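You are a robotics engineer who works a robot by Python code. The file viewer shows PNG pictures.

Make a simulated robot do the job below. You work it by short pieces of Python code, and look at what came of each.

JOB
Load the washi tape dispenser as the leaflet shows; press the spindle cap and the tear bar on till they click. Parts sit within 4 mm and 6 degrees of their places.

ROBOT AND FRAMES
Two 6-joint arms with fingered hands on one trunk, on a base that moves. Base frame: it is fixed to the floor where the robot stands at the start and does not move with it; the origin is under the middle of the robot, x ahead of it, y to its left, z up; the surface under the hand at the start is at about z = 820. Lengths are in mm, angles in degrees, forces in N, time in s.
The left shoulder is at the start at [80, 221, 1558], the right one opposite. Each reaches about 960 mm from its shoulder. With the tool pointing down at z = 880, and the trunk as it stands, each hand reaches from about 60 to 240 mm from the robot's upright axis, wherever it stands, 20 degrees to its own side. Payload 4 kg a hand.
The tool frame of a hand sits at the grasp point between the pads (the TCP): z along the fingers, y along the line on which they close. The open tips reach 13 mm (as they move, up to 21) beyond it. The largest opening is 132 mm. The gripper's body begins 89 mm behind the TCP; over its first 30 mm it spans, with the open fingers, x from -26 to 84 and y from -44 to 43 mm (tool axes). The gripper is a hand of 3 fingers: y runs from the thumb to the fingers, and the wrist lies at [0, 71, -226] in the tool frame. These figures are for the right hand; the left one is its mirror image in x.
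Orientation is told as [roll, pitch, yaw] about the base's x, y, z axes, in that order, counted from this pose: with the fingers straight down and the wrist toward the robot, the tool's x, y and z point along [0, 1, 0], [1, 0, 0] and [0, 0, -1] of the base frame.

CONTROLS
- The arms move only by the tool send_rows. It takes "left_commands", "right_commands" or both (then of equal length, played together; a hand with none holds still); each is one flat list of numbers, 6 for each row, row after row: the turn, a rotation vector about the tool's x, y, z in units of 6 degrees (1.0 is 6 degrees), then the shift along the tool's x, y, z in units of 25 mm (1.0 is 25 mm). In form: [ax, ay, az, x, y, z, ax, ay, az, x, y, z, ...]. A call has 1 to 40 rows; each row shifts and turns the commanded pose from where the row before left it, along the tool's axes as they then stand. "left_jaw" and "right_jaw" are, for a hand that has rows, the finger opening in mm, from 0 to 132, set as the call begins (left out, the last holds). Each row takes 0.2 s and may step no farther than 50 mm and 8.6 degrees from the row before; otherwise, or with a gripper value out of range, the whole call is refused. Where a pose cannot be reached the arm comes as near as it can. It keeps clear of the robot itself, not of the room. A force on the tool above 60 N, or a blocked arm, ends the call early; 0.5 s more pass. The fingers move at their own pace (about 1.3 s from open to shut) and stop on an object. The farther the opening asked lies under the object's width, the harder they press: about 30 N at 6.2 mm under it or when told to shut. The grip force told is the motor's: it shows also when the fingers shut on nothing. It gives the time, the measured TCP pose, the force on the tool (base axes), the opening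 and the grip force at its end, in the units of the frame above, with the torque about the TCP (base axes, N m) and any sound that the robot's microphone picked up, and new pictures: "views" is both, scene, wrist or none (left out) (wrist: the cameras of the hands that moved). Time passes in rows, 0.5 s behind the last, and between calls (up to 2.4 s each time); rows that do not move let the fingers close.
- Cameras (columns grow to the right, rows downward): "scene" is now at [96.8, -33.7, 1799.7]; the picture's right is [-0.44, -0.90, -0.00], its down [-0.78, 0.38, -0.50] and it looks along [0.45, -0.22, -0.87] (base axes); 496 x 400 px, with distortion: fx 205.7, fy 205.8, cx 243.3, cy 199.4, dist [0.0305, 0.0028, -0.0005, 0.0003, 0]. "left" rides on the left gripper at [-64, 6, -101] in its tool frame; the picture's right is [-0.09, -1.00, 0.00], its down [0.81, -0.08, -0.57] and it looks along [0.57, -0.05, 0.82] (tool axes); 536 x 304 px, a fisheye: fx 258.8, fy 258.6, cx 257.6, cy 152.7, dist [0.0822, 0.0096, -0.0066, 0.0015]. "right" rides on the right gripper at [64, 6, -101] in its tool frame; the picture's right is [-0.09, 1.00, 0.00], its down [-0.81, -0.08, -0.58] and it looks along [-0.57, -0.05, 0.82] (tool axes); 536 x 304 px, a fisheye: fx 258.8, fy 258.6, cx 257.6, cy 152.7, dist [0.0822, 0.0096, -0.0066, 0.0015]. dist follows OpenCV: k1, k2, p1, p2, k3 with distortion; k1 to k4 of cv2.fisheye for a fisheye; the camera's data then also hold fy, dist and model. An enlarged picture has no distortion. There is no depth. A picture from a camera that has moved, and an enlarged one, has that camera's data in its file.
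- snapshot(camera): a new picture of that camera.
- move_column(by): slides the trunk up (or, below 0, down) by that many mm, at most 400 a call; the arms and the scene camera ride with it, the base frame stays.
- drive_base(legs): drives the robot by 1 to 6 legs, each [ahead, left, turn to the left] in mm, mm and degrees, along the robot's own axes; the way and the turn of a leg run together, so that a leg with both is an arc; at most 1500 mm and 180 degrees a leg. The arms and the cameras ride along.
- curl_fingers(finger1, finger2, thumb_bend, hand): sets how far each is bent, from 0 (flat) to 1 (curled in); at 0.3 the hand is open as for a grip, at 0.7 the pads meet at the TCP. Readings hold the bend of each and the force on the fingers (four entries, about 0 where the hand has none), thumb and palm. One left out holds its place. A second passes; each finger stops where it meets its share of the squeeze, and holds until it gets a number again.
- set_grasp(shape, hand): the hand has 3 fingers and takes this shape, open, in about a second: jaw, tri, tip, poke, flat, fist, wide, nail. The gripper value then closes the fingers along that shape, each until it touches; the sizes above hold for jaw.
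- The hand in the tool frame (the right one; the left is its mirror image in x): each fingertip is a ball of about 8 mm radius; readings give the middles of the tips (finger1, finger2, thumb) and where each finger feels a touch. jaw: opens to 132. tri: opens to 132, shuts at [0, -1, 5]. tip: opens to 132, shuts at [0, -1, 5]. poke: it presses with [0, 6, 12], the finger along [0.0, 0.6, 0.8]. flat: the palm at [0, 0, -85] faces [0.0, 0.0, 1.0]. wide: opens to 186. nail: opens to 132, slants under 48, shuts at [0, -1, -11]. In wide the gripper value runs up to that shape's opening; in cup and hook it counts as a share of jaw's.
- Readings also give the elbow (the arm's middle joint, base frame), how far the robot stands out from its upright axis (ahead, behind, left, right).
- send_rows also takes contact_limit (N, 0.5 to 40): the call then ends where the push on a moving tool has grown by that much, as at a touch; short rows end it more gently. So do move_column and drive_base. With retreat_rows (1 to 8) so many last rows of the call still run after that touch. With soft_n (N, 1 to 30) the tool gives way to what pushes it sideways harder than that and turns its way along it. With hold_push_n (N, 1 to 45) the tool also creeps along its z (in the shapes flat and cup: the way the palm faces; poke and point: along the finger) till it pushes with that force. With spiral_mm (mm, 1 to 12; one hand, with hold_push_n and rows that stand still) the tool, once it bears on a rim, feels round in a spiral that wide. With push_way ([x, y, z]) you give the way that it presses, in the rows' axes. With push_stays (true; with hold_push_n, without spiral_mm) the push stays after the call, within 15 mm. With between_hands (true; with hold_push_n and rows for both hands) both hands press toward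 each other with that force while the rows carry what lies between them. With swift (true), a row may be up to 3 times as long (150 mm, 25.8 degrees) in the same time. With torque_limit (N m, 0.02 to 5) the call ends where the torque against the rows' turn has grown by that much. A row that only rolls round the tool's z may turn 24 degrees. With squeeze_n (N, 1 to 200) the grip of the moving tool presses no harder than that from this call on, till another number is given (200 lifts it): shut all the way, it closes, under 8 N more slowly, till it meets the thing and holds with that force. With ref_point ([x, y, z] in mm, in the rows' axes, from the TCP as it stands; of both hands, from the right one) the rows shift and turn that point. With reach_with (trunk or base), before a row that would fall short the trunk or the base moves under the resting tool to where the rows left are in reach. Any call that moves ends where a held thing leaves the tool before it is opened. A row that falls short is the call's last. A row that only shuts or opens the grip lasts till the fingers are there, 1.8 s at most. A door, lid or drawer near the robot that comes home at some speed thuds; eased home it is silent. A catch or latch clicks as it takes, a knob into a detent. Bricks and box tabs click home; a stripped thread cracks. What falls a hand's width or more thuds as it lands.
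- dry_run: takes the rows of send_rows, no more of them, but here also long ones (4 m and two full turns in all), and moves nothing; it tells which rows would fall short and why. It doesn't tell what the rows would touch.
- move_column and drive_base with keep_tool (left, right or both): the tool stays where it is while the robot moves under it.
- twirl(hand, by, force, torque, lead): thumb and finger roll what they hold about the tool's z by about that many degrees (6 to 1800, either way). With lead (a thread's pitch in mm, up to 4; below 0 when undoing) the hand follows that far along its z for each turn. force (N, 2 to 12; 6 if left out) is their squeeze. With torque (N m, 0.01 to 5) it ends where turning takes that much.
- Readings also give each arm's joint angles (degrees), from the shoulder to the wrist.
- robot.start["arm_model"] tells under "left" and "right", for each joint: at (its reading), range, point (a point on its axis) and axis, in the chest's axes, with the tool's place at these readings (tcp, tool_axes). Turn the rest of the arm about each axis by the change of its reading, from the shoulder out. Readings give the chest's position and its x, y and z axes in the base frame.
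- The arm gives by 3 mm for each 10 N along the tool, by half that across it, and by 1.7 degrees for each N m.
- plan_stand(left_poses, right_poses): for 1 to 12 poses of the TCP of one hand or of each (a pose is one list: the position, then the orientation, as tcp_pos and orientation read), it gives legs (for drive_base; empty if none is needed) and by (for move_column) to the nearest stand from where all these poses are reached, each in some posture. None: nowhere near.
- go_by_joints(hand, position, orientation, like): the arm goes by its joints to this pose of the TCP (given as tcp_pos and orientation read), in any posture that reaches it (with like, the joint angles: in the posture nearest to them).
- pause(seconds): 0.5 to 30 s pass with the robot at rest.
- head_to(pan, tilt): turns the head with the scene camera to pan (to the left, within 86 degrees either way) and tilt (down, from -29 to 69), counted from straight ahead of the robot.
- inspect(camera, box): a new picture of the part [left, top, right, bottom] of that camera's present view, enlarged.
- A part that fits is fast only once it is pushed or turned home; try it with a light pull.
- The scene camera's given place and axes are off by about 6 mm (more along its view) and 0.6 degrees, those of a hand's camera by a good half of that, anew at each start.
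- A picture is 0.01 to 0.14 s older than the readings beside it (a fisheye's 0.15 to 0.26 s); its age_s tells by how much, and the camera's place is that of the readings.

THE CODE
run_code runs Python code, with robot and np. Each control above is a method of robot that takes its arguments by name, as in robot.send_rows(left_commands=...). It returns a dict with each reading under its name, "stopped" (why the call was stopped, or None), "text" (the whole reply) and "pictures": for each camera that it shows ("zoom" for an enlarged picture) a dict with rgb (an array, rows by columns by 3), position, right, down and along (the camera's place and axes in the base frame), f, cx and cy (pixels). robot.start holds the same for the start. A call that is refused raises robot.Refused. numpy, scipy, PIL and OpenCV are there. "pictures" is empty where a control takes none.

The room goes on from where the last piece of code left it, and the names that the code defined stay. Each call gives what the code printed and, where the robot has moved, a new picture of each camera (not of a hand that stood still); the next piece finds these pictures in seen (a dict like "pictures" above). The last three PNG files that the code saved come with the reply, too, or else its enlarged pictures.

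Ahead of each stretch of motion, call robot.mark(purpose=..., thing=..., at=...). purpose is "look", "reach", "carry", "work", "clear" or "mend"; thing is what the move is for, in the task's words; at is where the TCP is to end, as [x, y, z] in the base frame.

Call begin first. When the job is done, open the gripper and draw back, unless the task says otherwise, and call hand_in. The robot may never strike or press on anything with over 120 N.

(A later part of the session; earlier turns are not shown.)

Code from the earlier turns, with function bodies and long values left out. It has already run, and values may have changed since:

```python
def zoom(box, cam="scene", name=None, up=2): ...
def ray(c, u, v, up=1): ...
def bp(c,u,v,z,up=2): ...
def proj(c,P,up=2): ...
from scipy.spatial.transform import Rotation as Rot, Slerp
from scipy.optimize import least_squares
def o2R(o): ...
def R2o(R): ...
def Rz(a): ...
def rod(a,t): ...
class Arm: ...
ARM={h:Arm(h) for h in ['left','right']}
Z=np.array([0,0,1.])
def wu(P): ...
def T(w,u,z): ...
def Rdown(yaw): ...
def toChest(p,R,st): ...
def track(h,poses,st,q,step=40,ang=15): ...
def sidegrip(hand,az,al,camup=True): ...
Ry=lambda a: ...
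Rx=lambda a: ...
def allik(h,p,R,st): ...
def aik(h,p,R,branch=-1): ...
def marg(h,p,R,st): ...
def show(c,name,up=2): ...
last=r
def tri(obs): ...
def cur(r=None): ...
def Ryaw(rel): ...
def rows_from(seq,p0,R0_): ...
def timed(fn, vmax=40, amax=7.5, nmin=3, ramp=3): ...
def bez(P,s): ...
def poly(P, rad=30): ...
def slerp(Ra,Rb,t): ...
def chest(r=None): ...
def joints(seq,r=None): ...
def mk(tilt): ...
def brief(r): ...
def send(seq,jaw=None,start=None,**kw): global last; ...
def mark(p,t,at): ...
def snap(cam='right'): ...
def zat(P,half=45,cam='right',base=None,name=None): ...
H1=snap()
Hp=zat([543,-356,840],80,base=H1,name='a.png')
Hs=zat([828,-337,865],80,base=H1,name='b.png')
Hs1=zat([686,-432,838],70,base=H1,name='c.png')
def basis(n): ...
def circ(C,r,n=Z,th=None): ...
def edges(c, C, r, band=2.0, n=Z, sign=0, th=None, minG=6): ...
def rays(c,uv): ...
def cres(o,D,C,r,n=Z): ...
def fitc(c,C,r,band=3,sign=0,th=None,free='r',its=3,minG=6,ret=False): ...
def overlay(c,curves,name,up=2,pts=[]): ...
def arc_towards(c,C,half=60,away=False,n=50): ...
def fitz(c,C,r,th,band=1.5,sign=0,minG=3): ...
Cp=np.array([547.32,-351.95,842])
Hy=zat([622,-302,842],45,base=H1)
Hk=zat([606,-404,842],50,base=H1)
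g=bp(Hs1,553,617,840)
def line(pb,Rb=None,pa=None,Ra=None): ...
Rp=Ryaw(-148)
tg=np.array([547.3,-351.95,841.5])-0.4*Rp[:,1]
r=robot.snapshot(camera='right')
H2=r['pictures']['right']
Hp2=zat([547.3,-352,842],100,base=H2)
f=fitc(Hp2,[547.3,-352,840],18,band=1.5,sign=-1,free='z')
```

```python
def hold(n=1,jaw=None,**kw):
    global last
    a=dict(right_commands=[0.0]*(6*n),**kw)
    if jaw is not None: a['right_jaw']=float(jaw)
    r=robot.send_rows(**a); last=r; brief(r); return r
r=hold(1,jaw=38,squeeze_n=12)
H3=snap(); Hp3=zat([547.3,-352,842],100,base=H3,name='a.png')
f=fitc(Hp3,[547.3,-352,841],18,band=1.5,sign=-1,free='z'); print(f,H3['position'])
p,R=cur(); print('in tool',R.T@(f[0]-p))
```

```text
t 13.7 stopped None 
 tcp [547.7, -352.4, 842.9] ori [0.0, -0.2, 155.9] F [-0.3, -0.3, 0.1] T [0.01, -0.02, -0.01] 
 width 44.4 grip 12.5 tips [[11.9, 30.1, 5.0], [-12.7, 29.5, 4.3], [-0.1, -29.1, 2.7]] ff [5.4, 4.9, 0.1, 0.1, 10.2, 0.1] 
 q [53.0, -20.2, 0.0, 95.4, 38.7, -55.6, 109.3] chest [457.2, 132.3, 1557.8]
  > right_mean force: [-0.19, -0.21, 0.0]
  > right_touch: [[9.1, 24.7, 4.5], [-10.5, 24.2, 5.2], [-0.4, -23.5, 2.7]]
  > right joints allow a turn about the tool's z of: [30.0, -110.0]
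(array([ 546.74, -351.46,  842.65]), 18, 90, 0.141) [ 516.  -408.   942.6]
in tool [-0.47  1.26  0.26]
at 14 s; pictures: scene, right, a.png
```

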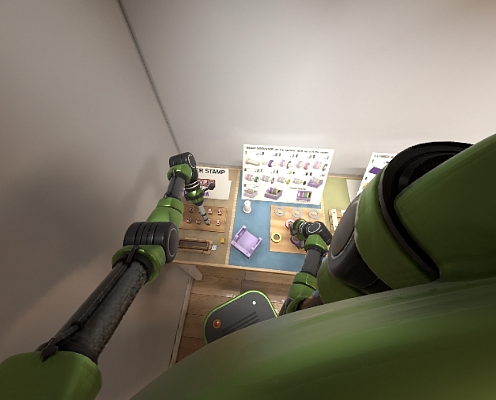

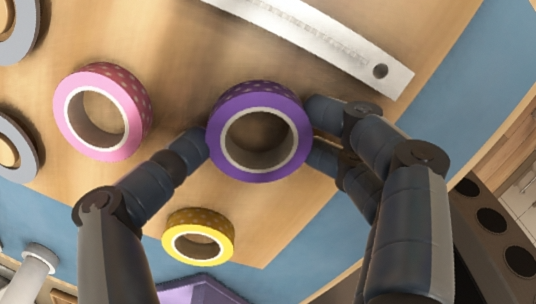

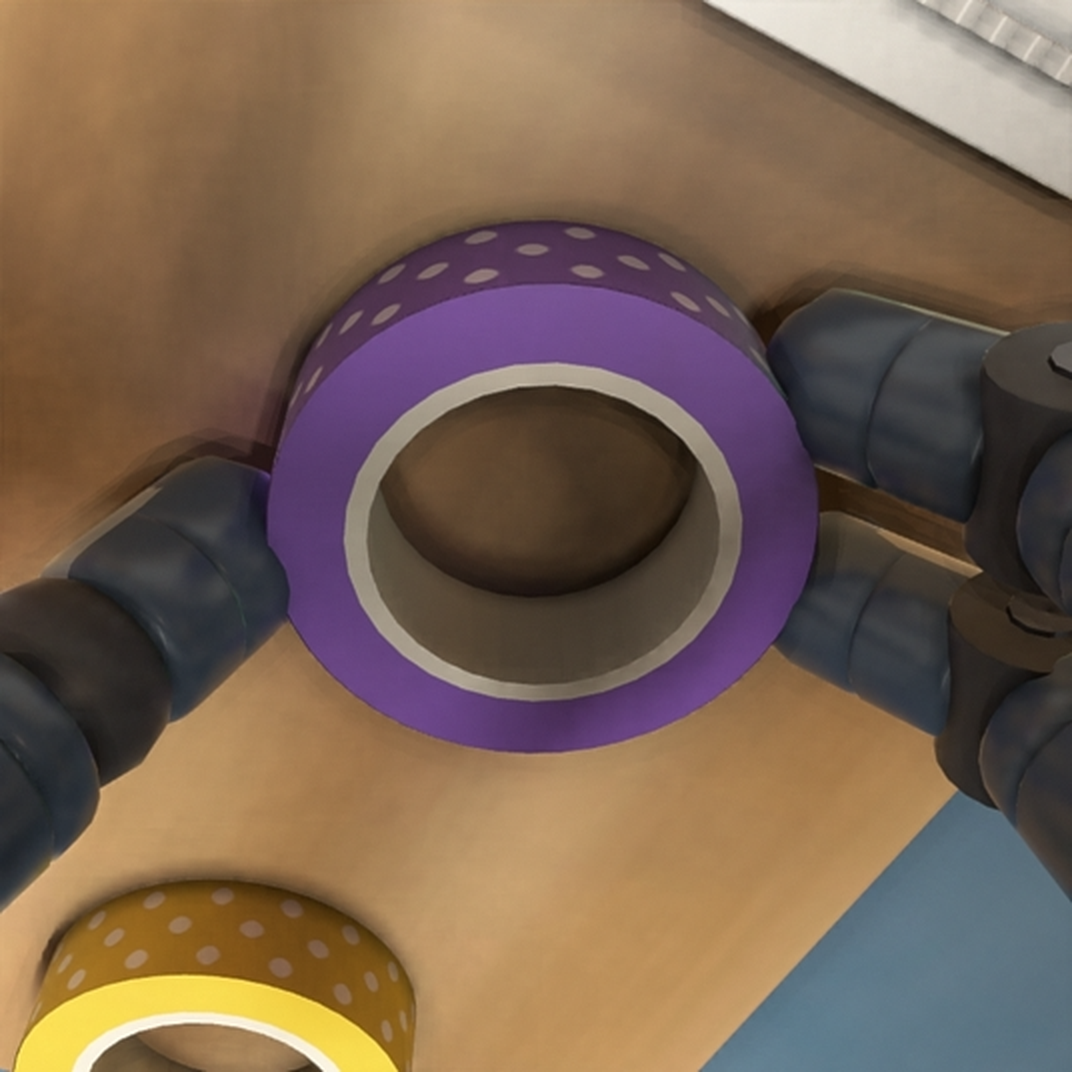

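```python
def fit5(c,C,specs,n0=Z,band=1.5,its=3,th=None,minG=6):
    # specs: list of (radius, sign)
    C=np.array(C,float); n=np.array(n0,float)
    for k in range(its):
        data=[]
        for rr,sg in specs:
            uv=edges(c,C,rr,band if k==0 else 0.7,n=n,sign=sg,th=th,minG=minG); data.append((rr,)+rays(c,uv))
        a,b,_=basis(n)
        def nn(x): v=n+a*x[3]+b*x[4]; return v/np.linalg.norm(v)
        f=lambda x:np.concatenate([cres(o,D,x[:3],rr,nn(x)) for rr,o,D in data])
        s=least_squares(f,np.r_[C,0,0],loss='cauchy',f_scale=0.1,x_scale=[1,1,1,.02,.02]); n=nn(s.x); C=s.x[:3]
    res=s.fun; ok=np.abs(res)<0.25
    return C,n,int(ok.sum()),round(float(np.std(res[ok])),3)
ROLL=[(18,-1),(15.95,1)]
for c,g in [(Hp,[547.3,-352,842]),(Hk,[609.1,-401.8,842.3]),(Hy,[625,-298.4,842.1]),(Hp2,[547.6,-351,838.8]),(Hp3,[546.7,-351.5,842.6])]:
    f=fit5(c,g,ROLL); print(f[0],np.degrees(f[1][:2]),f[2:])
def camR(c):
    u,_,v=np.linalg.svd(np.stack([c['right'],c['down'],c['along']],1)); return u@v
c=robot.start['pictures']['right']; Rs=o2R(robot.start['right_orientation'])
print(Rs.T@(c['position']-np.array(robot.start['right_tcp_pos'])), (Rs.T@camR(c)).T.round(4).tolist())
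for c,(p,R) in [(H1,(np.array([546.8,-355.3,905.0]),o2R([0.2,-0.1,156.2]))),(H2,(np.array([547.8,-352.1,842.8]),o2R([0.1,-0.2,155.9]))),(H3,cur())]:
    print(R.T@(c['position']-p),(R.T@camR(c)).T.round(4).tolist())
```

```text
[ 547.32 -351.93  841.96] [-0.13  0.06] (180, 0.024)
[ 609.09 -401.78  842.36] [-0.11  0.02] (180, 0.027)
[ 625.02 -298.36  842.05] [-0.13  0.03] (180, 0.024)
[ 547.59 -351.04  838.79] [-0.14  0.02] (180, 0.025)
[ 546.67 -351.35  842.53] [-1.81  0.64] (180, 0.026)
[  65.09    6.59 -102.69] [[-0.0904, 0.9959, 0.0013], [-0.8142, -0.0732, -0.576], [-0.5736, -0.0532, 0.8174]]
[  64.38    6.58 -100.86] [[-0.0924, 0.9957, -0.0006], [-0.8148, -0.076, -0.5747], [-0.5723, -0.0526, 0.8183]]
[ 63.87   6.58 -99.57] [[-0.0943, 0.9955, 0.0003], [-0.8144, -0.077, -0.5751], [-0.5726, -0.0545, 0.8181]]
[ 63.7    6.58 -99.68] [[-0.0944, 0.9955, 0.0002], [-0.8153, -0.0772, -0.5739], [-0.5713, -0.0544, 0.8189]]
at 14 s; pictures: none, as the robot has not moved
```

```python
RM=np.array([[-0.0925,0.9957,0.0003],[-0.8146,-0.0757,-0.5750],[-0.5725,-0.0537,0.8182]]).T
u_,_,v_=np.linalg.svd(RM); RM=u_@v_; PM=np.array([64.2,6.55,-101.0])
def cpose(c):
    R=camR(c)@RM.T; return np.array(c['position'])-R@PM,R
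print(cpose(H1)[0],cpose(H3)[0],R2o(cpose(H3)[1]))
Hs3=zat([828,-335,850],60,base=H3)
def spindle_curves(x,y,zf=833,zs=904,zt=914):
    return [circ([x,y,zf-12],21),circ([x,y,zf],21),circ([x,y,zf],15.2),circ([x,y,zs],15.2),circ([x,y,zs],8),circ([x,y,zt],8)]
overlay(Hs,spindle_curves(830,-334),'a.png'); overlay(Hs3,spindle_curves(830,-334),'b.png')
for z in (910,912,914): print(bp(Hs,293,720,z))
for z in (900,902,904): print(bp(Hs,335,675,z))
```

```text
[ 546.58 -355.43  904.84] [ 547.89 -352.1   841.49] [  0.08  -0.21 155.8 ]
[ 839.58 -330.67  910.  ]
[ 832.82 -332.35  912.  ]
[ 826.07 -334.03  914.  ]
[ 842.56 -329.54  900.  ]
[ 836.39 -331.08  902.  ]
[ 830.22 -332.62  904.  ]
at 14 s; pictures: a.png, b.png
```

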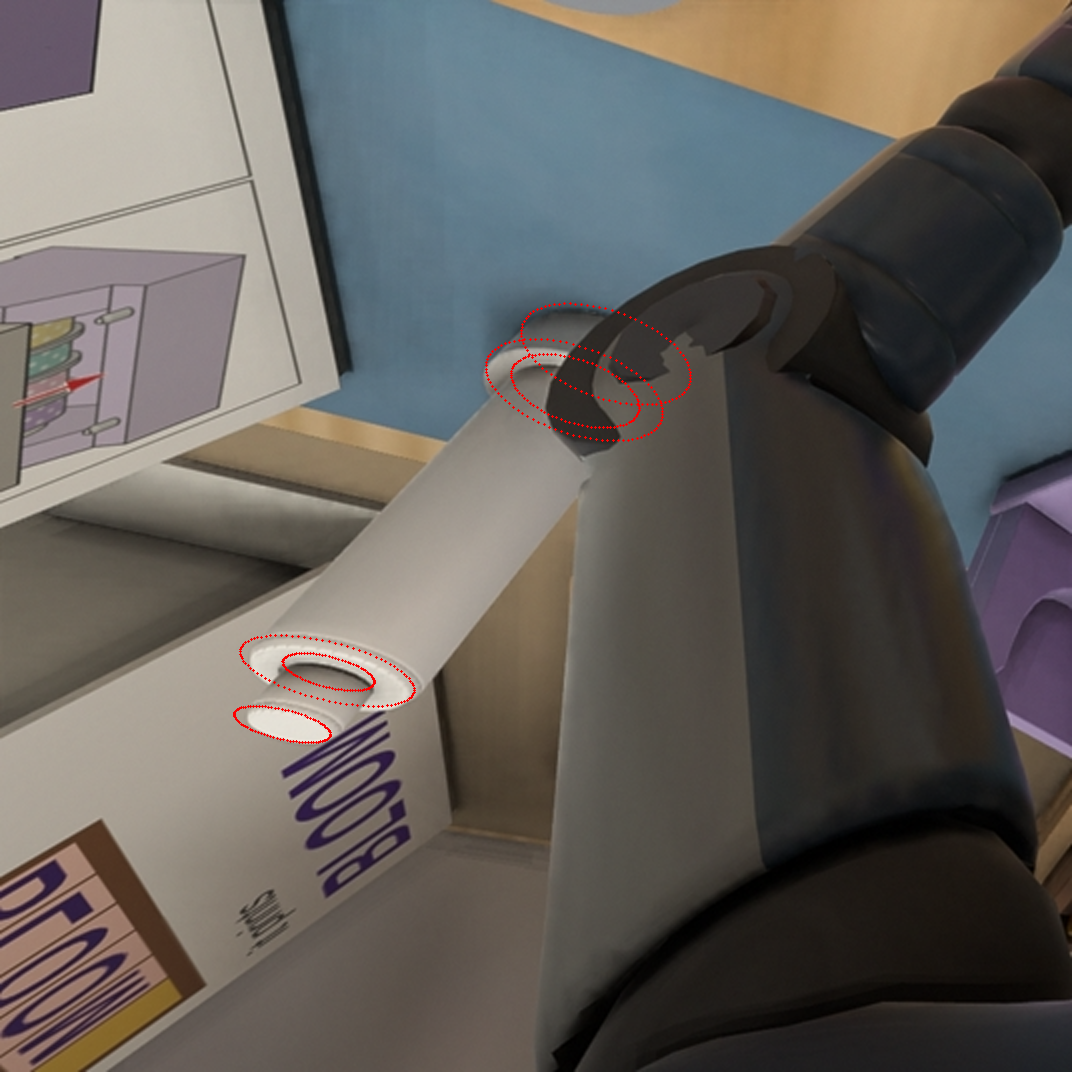

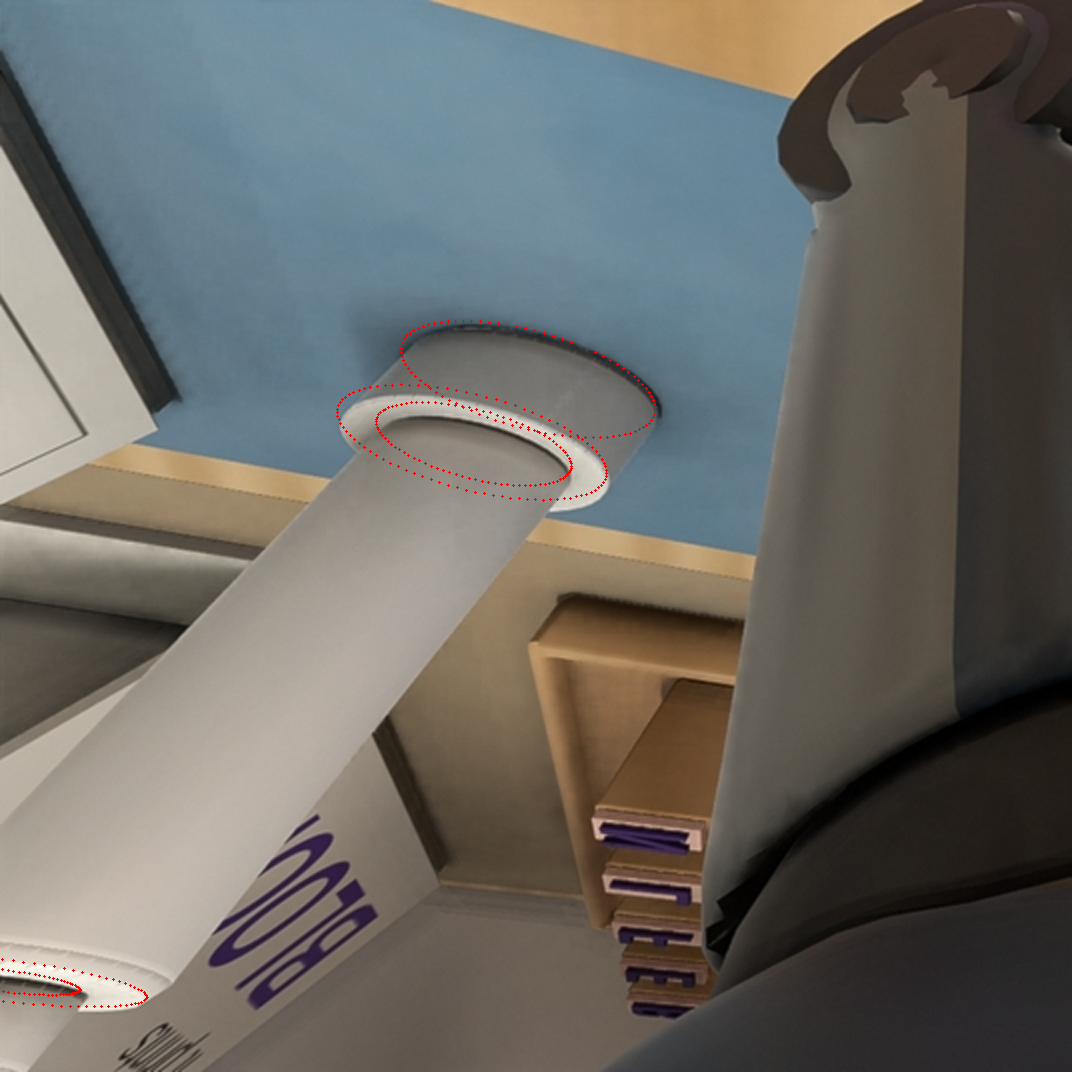

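```python
def align(n,to=Z):
    ax=np.cross(n,to); s=np.linalg.norm(ax)
    return np.eye(3) if s<1e-9 else Rot.from_rotvec(ax/s*np.arctan2(s,n@to)).as_matrix()
def inhand(c,f):
    p,R=cpose(c); return R.T@(f[0]-p),R.T@f[1]
def level(yaw,nt):
    R=Ryaw(yaw); return align(R@nt)@R
def arcpath(pa,Ra,pts,Rb,rad=45,s0=0.08,s1=0.92):
    path=poly([pa]+list(pts),rad)
    return lambda s:(path(s),slerp(Ra,Rb,float(np.clip((s-s0)/(s1-s0),0,1))))
def pad(seq,n=2): return list(seq)+[seq[-1]]*n
def check(seq):
    J=joints(seq); m=np.array([ARM['right'].margin(q[:6]) for q in J]).min(0); print('rows',len(seq),'margins',m,'err',J[:,6].max(),'min|q6|',np.abs(J[:,4]).min()); return J
SPX=np.array([831,-332.5,0.])
f=fit5(Hp3,[546.7,-351.5,842.6],ROLL); ct,nt=inhand(Hp3,f); print(ct,nt)
YP=-128
Rb=level(YP,nt); pa,Ra=cpose(H3)
pb=SPX+[0,0,958]-Ryaw(YP)@np.array([6,-28,0])
mid=pa+(pb-pa)*0.55; mid[2]=950
seq=pad(timed(arcpath(pa,Ra,[pa+[0,0,50],mid,pb],Rb),vmax=40)); check(seq)
mark("carry","purple washi roll",[*SPX[:2],850])
r=send(seq,start=(pa,Ra))
H4=snap(); print(pb,cpose(H4)[0],R2o(Rb),R2o(cpose(H4)[1]))
Hs4=zat([831,-332.5,905],110,base=H4,name='a.png')
```

```text
[-0.18  1.42 -1.04] [ 0.    0.04 -1.  ]
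rows 12 margins [ 54.42  44.78  38.54 126.35  49.32  27.31] err 0.017515512186302522 min|q6| 57.06375156316631
t 16.3 stopped None 
 tcp [800.9, -324.4, 959.8] ori [0.3, -2.0, 175.8] F [-0.3, 0.6, 0.8] T [0.03, -0.02, 0.03] 
 width 43.8 grip 11.6 tips [[11.9, 30.1, 5.0], [-12.4, 29.1, 4.3], [-0.1, -29.1, 2.7]] ff [5.4, 4.9, 0.0, 0.0, 10.0, 0.0] 
 q [10.8, -1.7, 0.0, 99.2, 20.5, -65.1, 145.0] chest [458.6, 130.9, 1556.5]
  > right_mean force: [0.1, 0.04, -0.12]
  > right_touch: [[8.9, 25.4, 4.7], [-10.7, 24.0, 5.5], [0.1, -22.8, 3.7]]
  > right joints allow a turn about the tool's z of: [20.0, -90.0]
[ 803.49 -324.56  958.  ] [ 801.54 -324.41  961.49] [  0.24  -2.13 176.  ] [  0.3   -2.04 175.84]
at 16 s; pictures: scene, right, a.png
```

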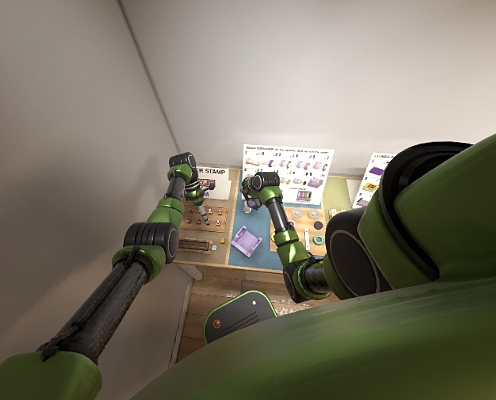

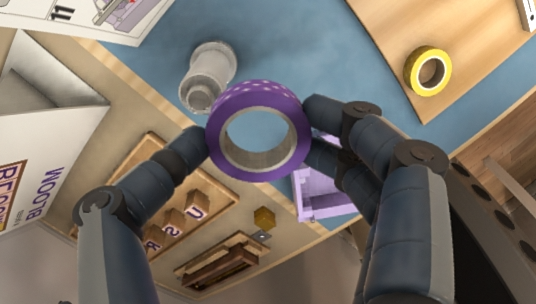

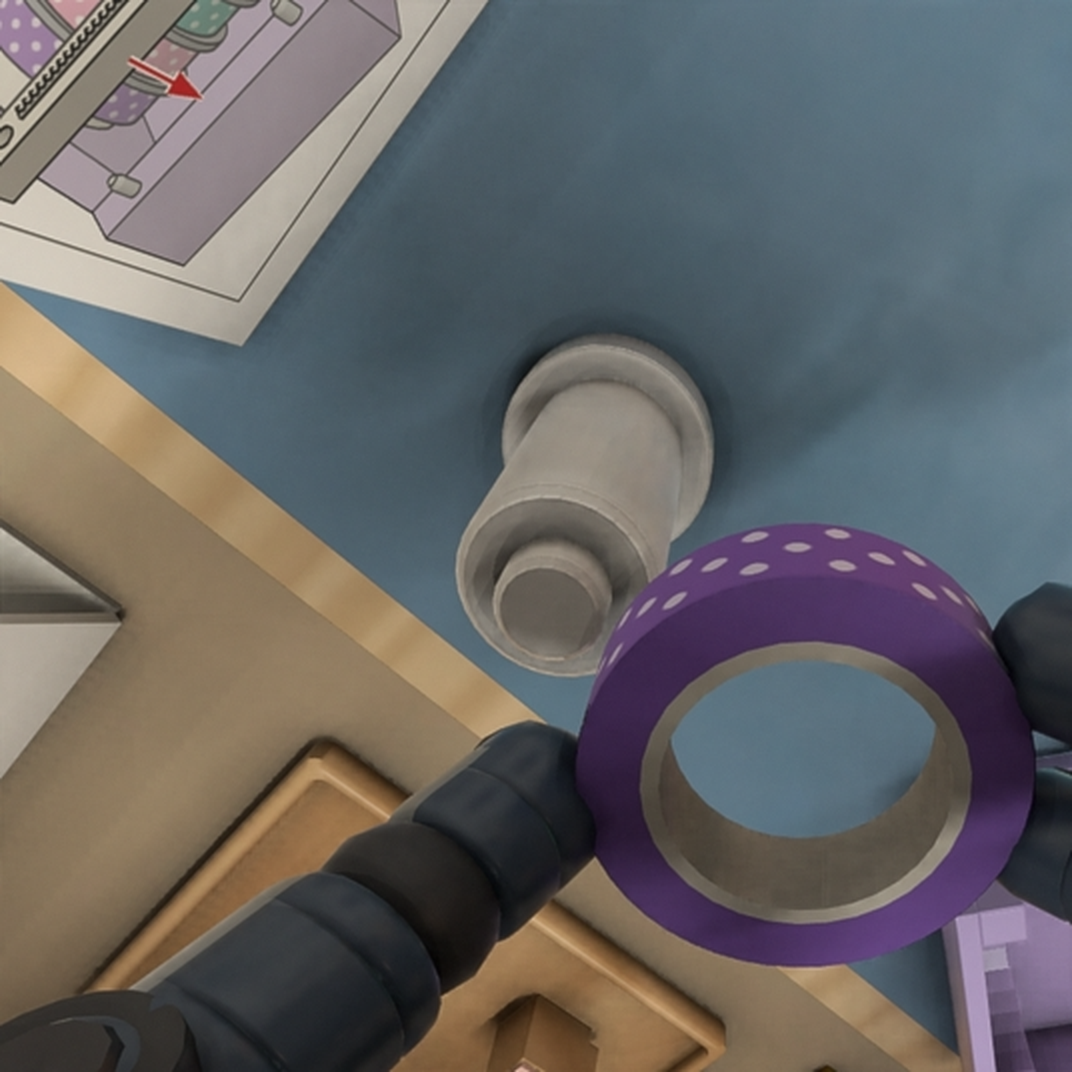

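```python
Hs4b=zat([831,-332.5,880],48,base=H4,name='a.png')
Hr4=zat(cpose(H4)[0],75,base=H4)
p4,R4=cpose(H4)
f4=fit5(Hr4,p4+R4@ct,ROLL,n0=R4@nt,minG=3); print(f4,inhand(Hr4,f4))
g=bp(Hs4,548,611,913); print(g)
print(tri([(Hs4,548,611),(Hs,293,720)]))
ft=fitc(Hs4b,g,6.5,band=1.0,minG=1.5,sign=1); print('peg top',ft)
overlay(Hs4b,spindle_curves(*ft[0][:2],835,904,913)+[circ(ft[0],ft[1])],'b.png')
```

```text
(array([ 800.62, -324.34,  962.33]), array([ 0.01, -0.  ,  1.  ]), 147, 0.048) (array([-0.  ,  0.96, -0.8 ]), array([ 0.01,  0.03, -1.  ]))
[ 835.47 -331.22  913.  ]
(array([ 835.99, -331.07,  911.2 ]), np.float64(0.5039794786311824))
peg top (array([ 835.53, -330.77,  913.  ]), np.float64(6.93), 76, 0.056)
at 16 s; pictures: a.png, b.png
```

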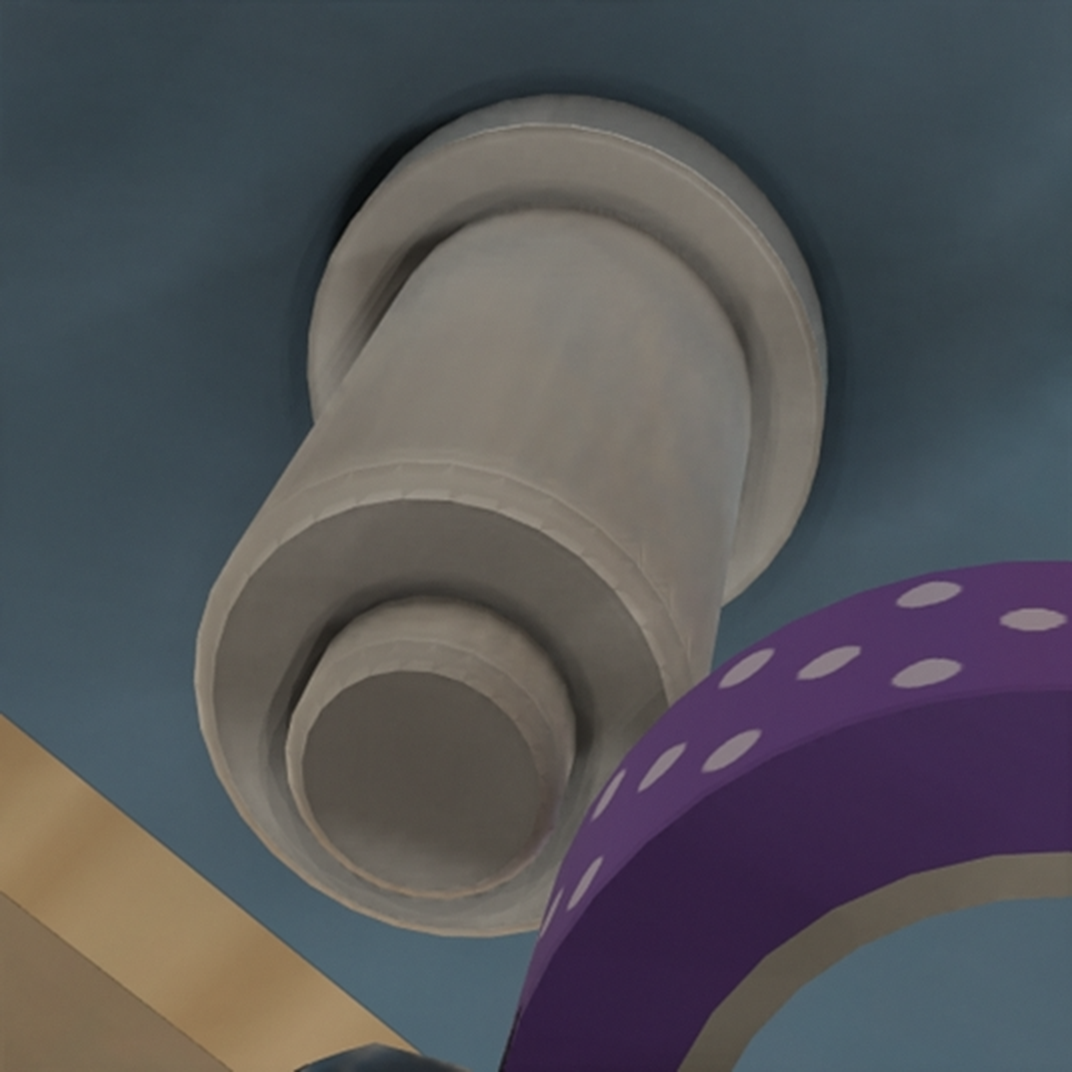

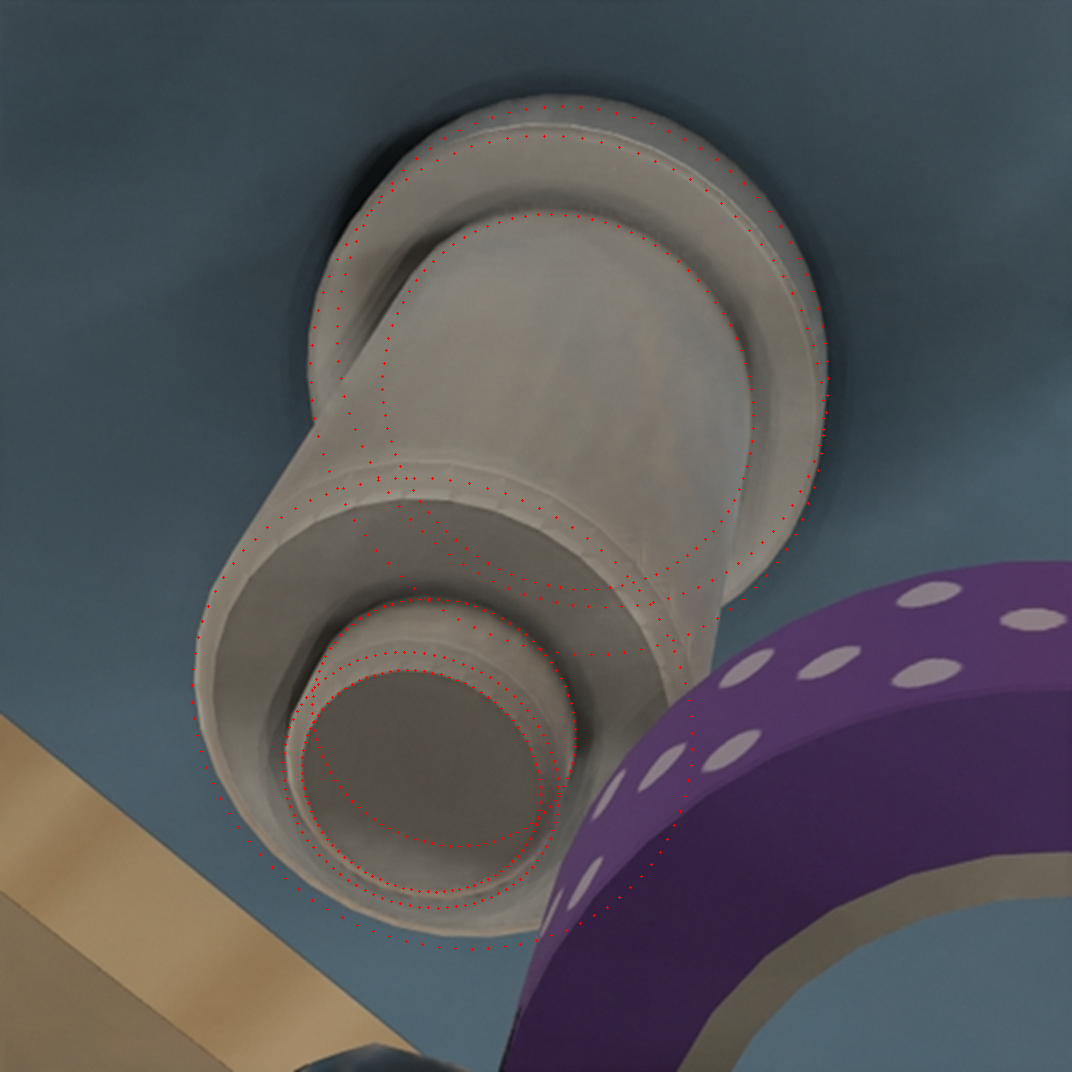

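```python
ft=fitc(Hs4b,ft[0],7.0,band=0.6,minG=1.5,sign=1,free='z'); print('peg r7',ft)
X=ft[0]
th=arc_towards(Hs4b,X,95,n=70)-np.radians(0)
for nm,r0,z0,sg,thx,band in [('shoulder flat',14,X[2]-9,1,th,0.7),('shaft root',15,832,-1,arc_towards(Hs4b,X,80),1.2),('flange bottom',21,820,-1,arc_towards(Hs4b,X,70),1.2)]:
    uv=edges(Hs4b,[X[0],X[1],z0],r0,band,sign=sg,th=thx,minG=1.0); o,D=rays(Hs4b,uv)
    s=least_squares(lambda x:cres(o,D,np.r_[X[:2],x[0]],x[1]),[z0,r0],loss='cauchy',f_scale=0.1)
    s2=least_squares(lambda x:cres(o,D,x,r0),[X[0],X[1],z0],loss='cauchy',f_scale=0.1)
    print(nm,len(uv),'z,r',s.x,np.median(np.abs(s.fun)),'| fixed r',s2.x,np.median(np.abs(s2.fun)))
def spindle_curves(x,y,dz=0):
    return [circ([x,y,820+dz],21),circ([x,y,832+dz],21),circ([x,y,832+dz],15),circ([x,y,900.5+dz],15),circ([x,y,902.5+dz],14),circ([x,y,902.5+dz],8),circ([x,y,911.5+dz],7)]
overlay(Hs4b,spindle_curves(*X[:2]),'a.png'); overlay(Hs3,spindle_curves(*X[:2]),'b.png')
```

```text
peg r7 (array([ 835.93, -330.21,  911.55]), 7.0, 76, 0.059)
shoulder flat 63 z,r [902.5   14.11] 0.03483317758225013 | fixed r [ 835.89 -330.41  902.68] 0.014262363350322715
shaft root 50 z,r [830.78  15.06] 0.0897554217595049 | fixed r [ 834.82 -332.41  840.59] 0.03527081287047995
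flange bottom 50 z,r [820.17  21.95] 0.0970863505158377 | fixed r [ 835.46 -331.62  822.77] 0.01681086990753755
at 16 s; pictures: a.png, b.png
```

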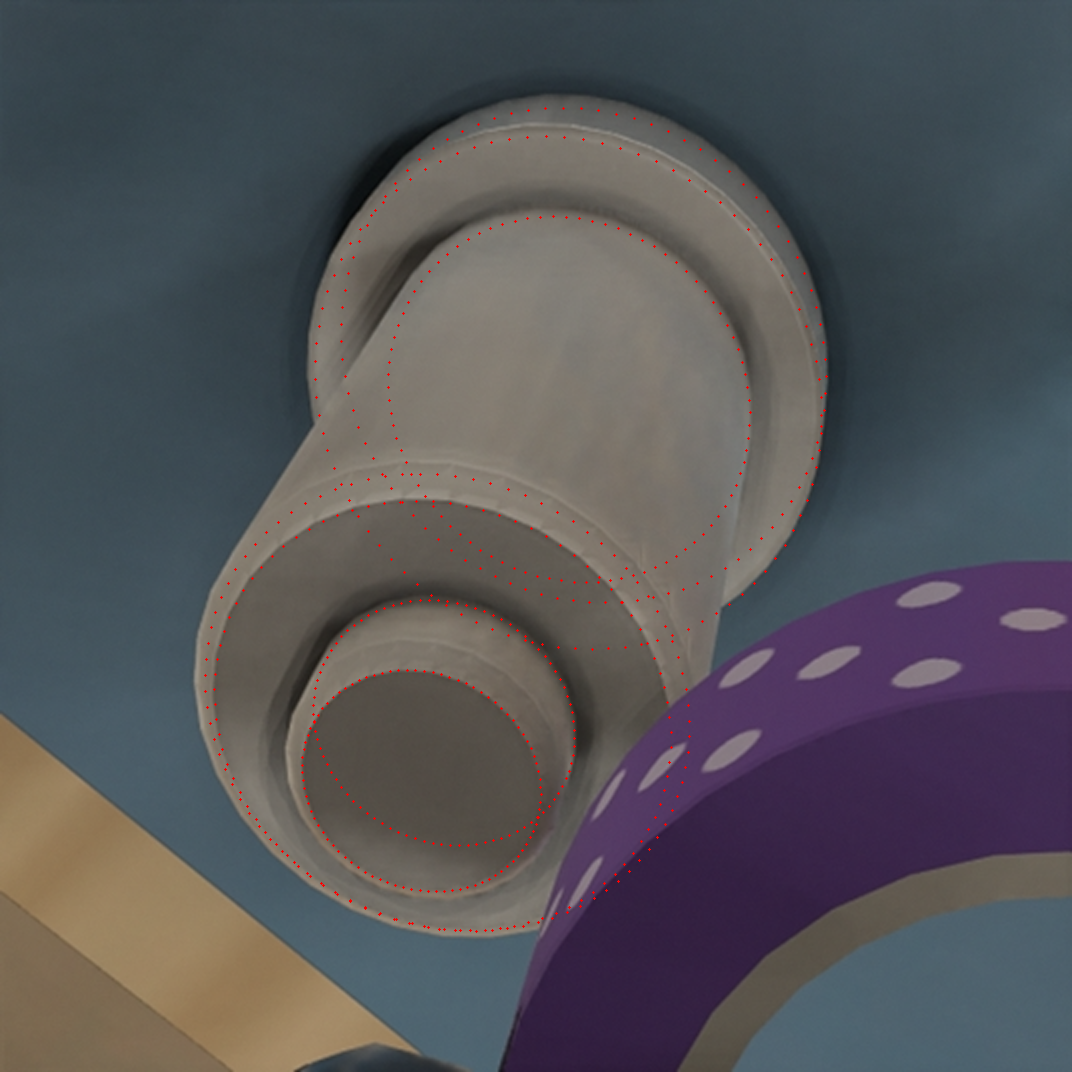

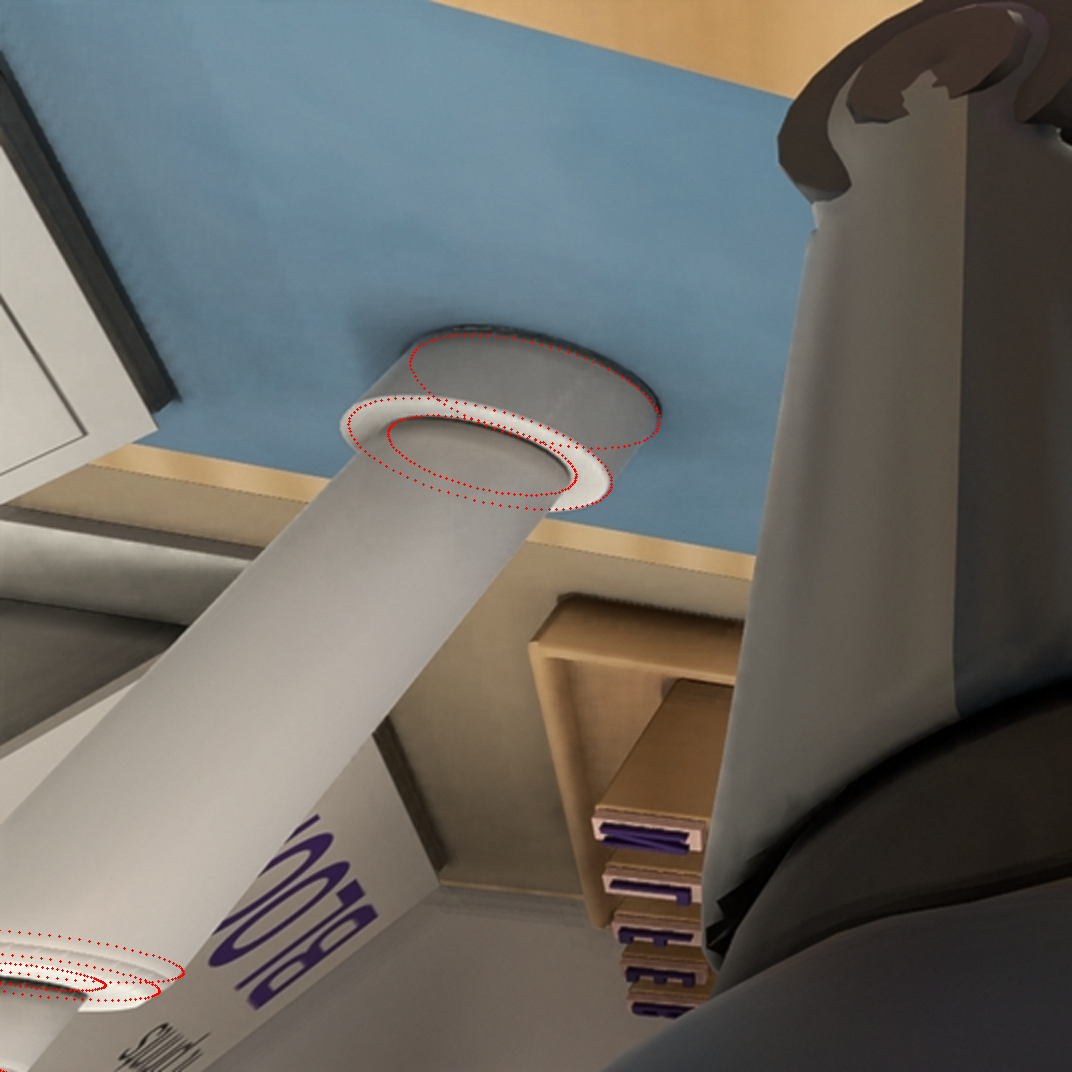

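```python
ct,nt=inhand(Hr4,f4)
SPX=np.array([835.4,-330.8,0.])
Rb=align(R4@nt)@R4
pb=SPX+[0,0,922]-Rb@ct
seq=pad(timed(arcpath(p4,R4,[pb+[0,0,26],pb],Rb,rad=18),vmax=16)); 
r=send(seq,start=(p4,R4))
H5=snap(); p5,R5=cpose(H5); print(pb,p5)
Hr5=zat(p5,65,base=H5,name='a.png')
f5=fit5(Hr5,p5+R5@ct,ROLL,n0=R5@nt,minG=3); print(f5,inhand(Hr5,f5))
ft5=fitc(Hr5,SPX+[0,0,912],7.0,band=1.5,minG=1.5,sign=1,free='z'); print('peg',ft5)
overlay(Hr5,[circ(ft5[0],7),circ(f5[0],18,f5[1])],'b.png')
```

```text
t 18.1 stopped None 
 tcp [836.5, -331.8, 921.0] ori [0.2, -1.4, 175.9] F [0.3, -0.4, 0.1] T [-0.01, 0.0, 0.0] 
 width 43.8 grip 11.7 tips [[11.9, 30.1, 5.0], [-12.4, 29.1, 4.3], [-0.1, -29.1, 2.7]] ff [5.4, 4.8, 0.0, 0.1, 10.1, 0.0] 
 q [8.9, 3.3, 0.0, 86.9, 21.4, -57.0, 143.9] chest [458.8, 130.7, 1556.5]
  > right_mean force: [0.34, -0.5, -0.16]
  > right_touch: [[8.2, 25.4, 5.2], [-10.2, 24.1, 4.5], [0.0, -23.6, 4.7]]
  > right joints allow a turn about the tool's z of: [20.0, -110.0]
[ 836.33 -330.87  921.17] [ 836.69 -330.42  920.2 ]
(array([ 835.74, -330.35,  921.01]), array([-0., -0.,  1.]), 173, 0.036) (array([-0.  ,  0.97, -0.79]), array([ 0.01,  0.03, -1.  ]))
peg (array([ 833.67, -336.42,  920.22]), 7.0, 37, 0.145)
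at 18 s; pictures: scene, right, a.png, b.png
```

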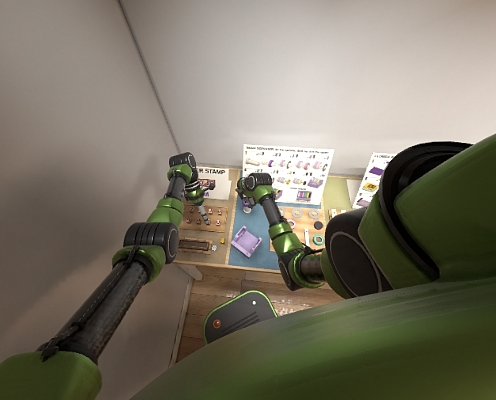

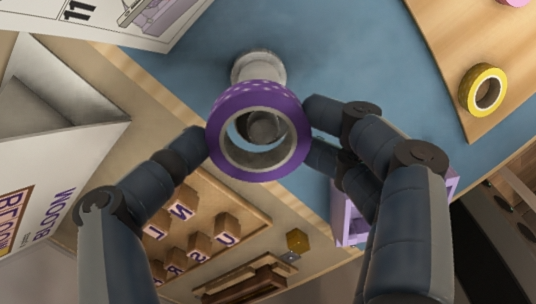

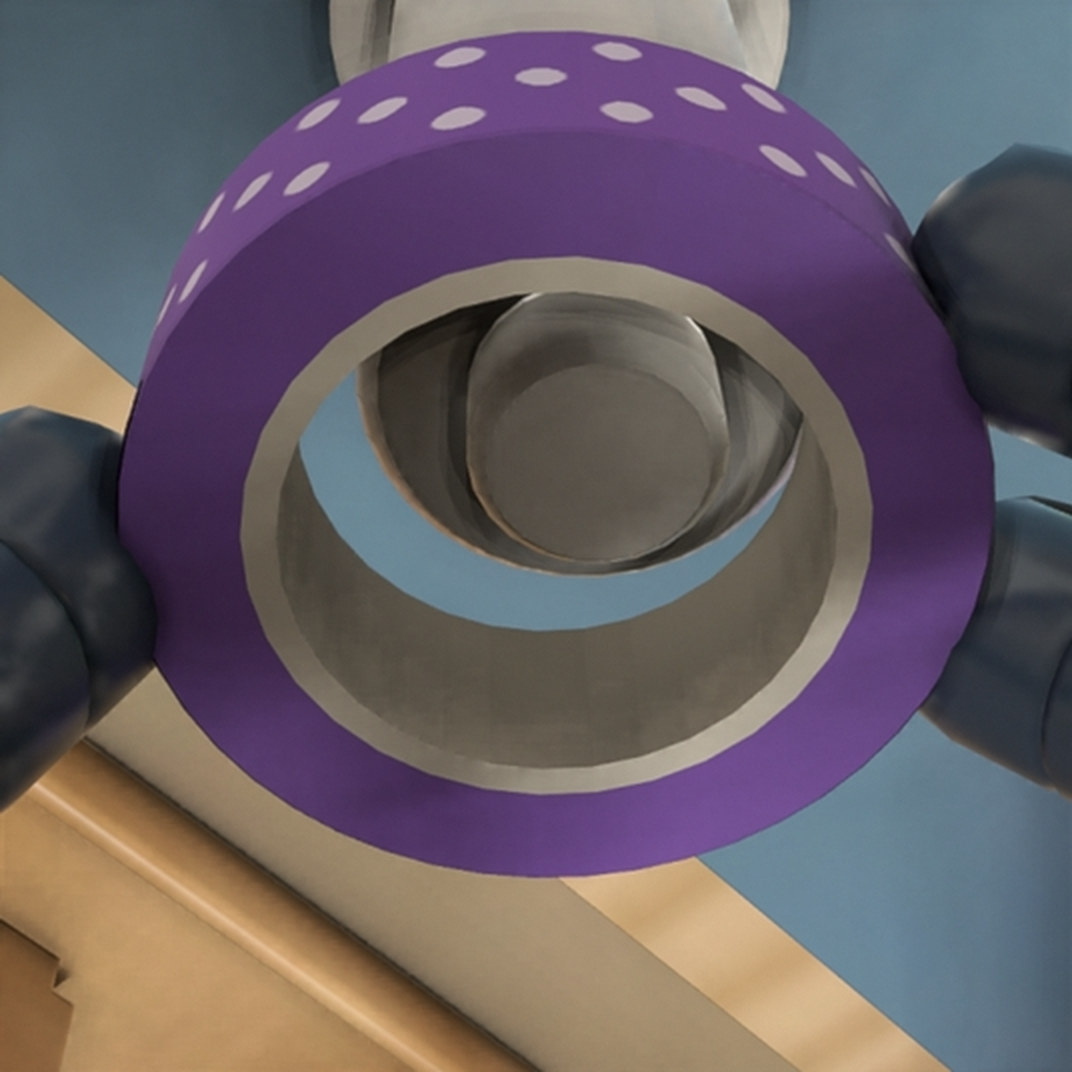

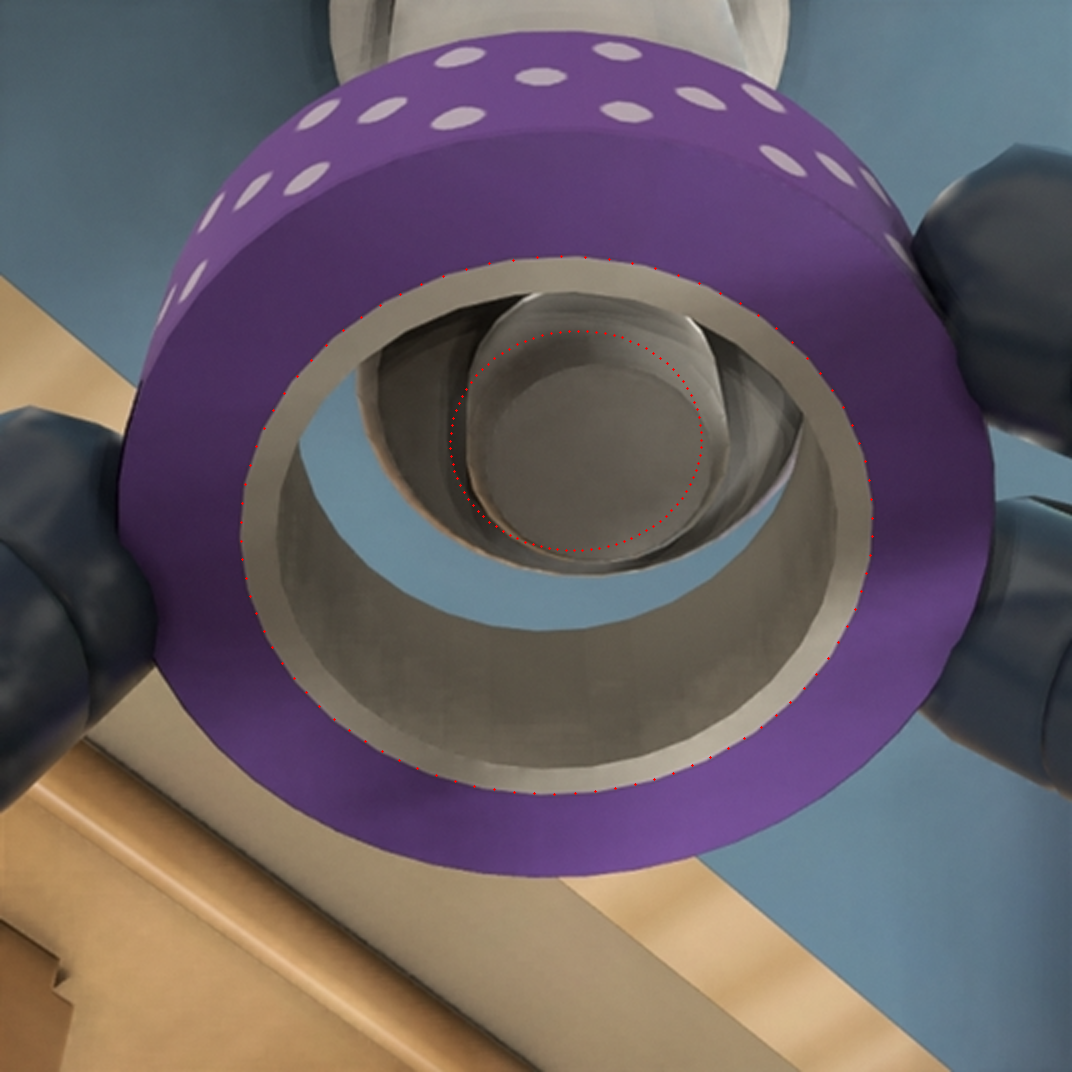

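```python
g=bp(Hr5,596,462,912); print(g)
ft5=fitc(Hr5,g,7.0,band=0.5,minG=0.8,sign=1,free='z'); print('peg',ft5)
# shoulder silhouette against blue (far side)
X=ft5[0]
thx=arc_towards(Hr5,X,75,True,60)
uv=edges(Hr5,[X[0],X[1],X[2]-10.5],15.2,1.2,th=thx,minG=4); o,D=rays(Hr5,uv)
s=least_squares(lambda x:cres(o,D,np.r_[X[:2],x[0]],x[1]),[901,15.3],loss='cauchy',f_scale=0.1); print('shaft rim z,r',s.x,len(uv),np.median(np.abs(s.fun)))
Hf5=zat([835,-331,850],45,base=H5)
overlay(Hr5,[circ(X,7),circ(X-[0,0,9],14.1),circ([*X[:2],s.x[0]],s.x[1]),circ(f5[0]-[0,0,15],16)],'a.png')
overlay(Hf5,[circ([*X[:2],X[2]-91.5],21.5),circ([*X[:2],X[2]-79.5],21.5),circ([*X[:2],X[2]-79.5],15.4)],'b.png')
print('offset',X-f5[0], 'normal',np.degrees(f5[1][:2]))
print(tri([(Hs4b,*proj(Hs4b,ft[0])[0]),(Hr5,*proj(Hr5,X)[0])]))
```

```text
[ 833.12 -330.35  912.  ]
peg (array([ 833.25, -331.82,  914.23]), 7.0, 55, 0.122)
shaft rim z,r [905.15  14.06] 60 0.12505185092166027
offset [-2.49 -1.47 -6.77] normal [-0.21 -0.1 ]
(array([ 833.51, -333.45,  918.3 ]), np.float64(0.7859454052205265))
at 18 s; pictures: a.png, b.png
```

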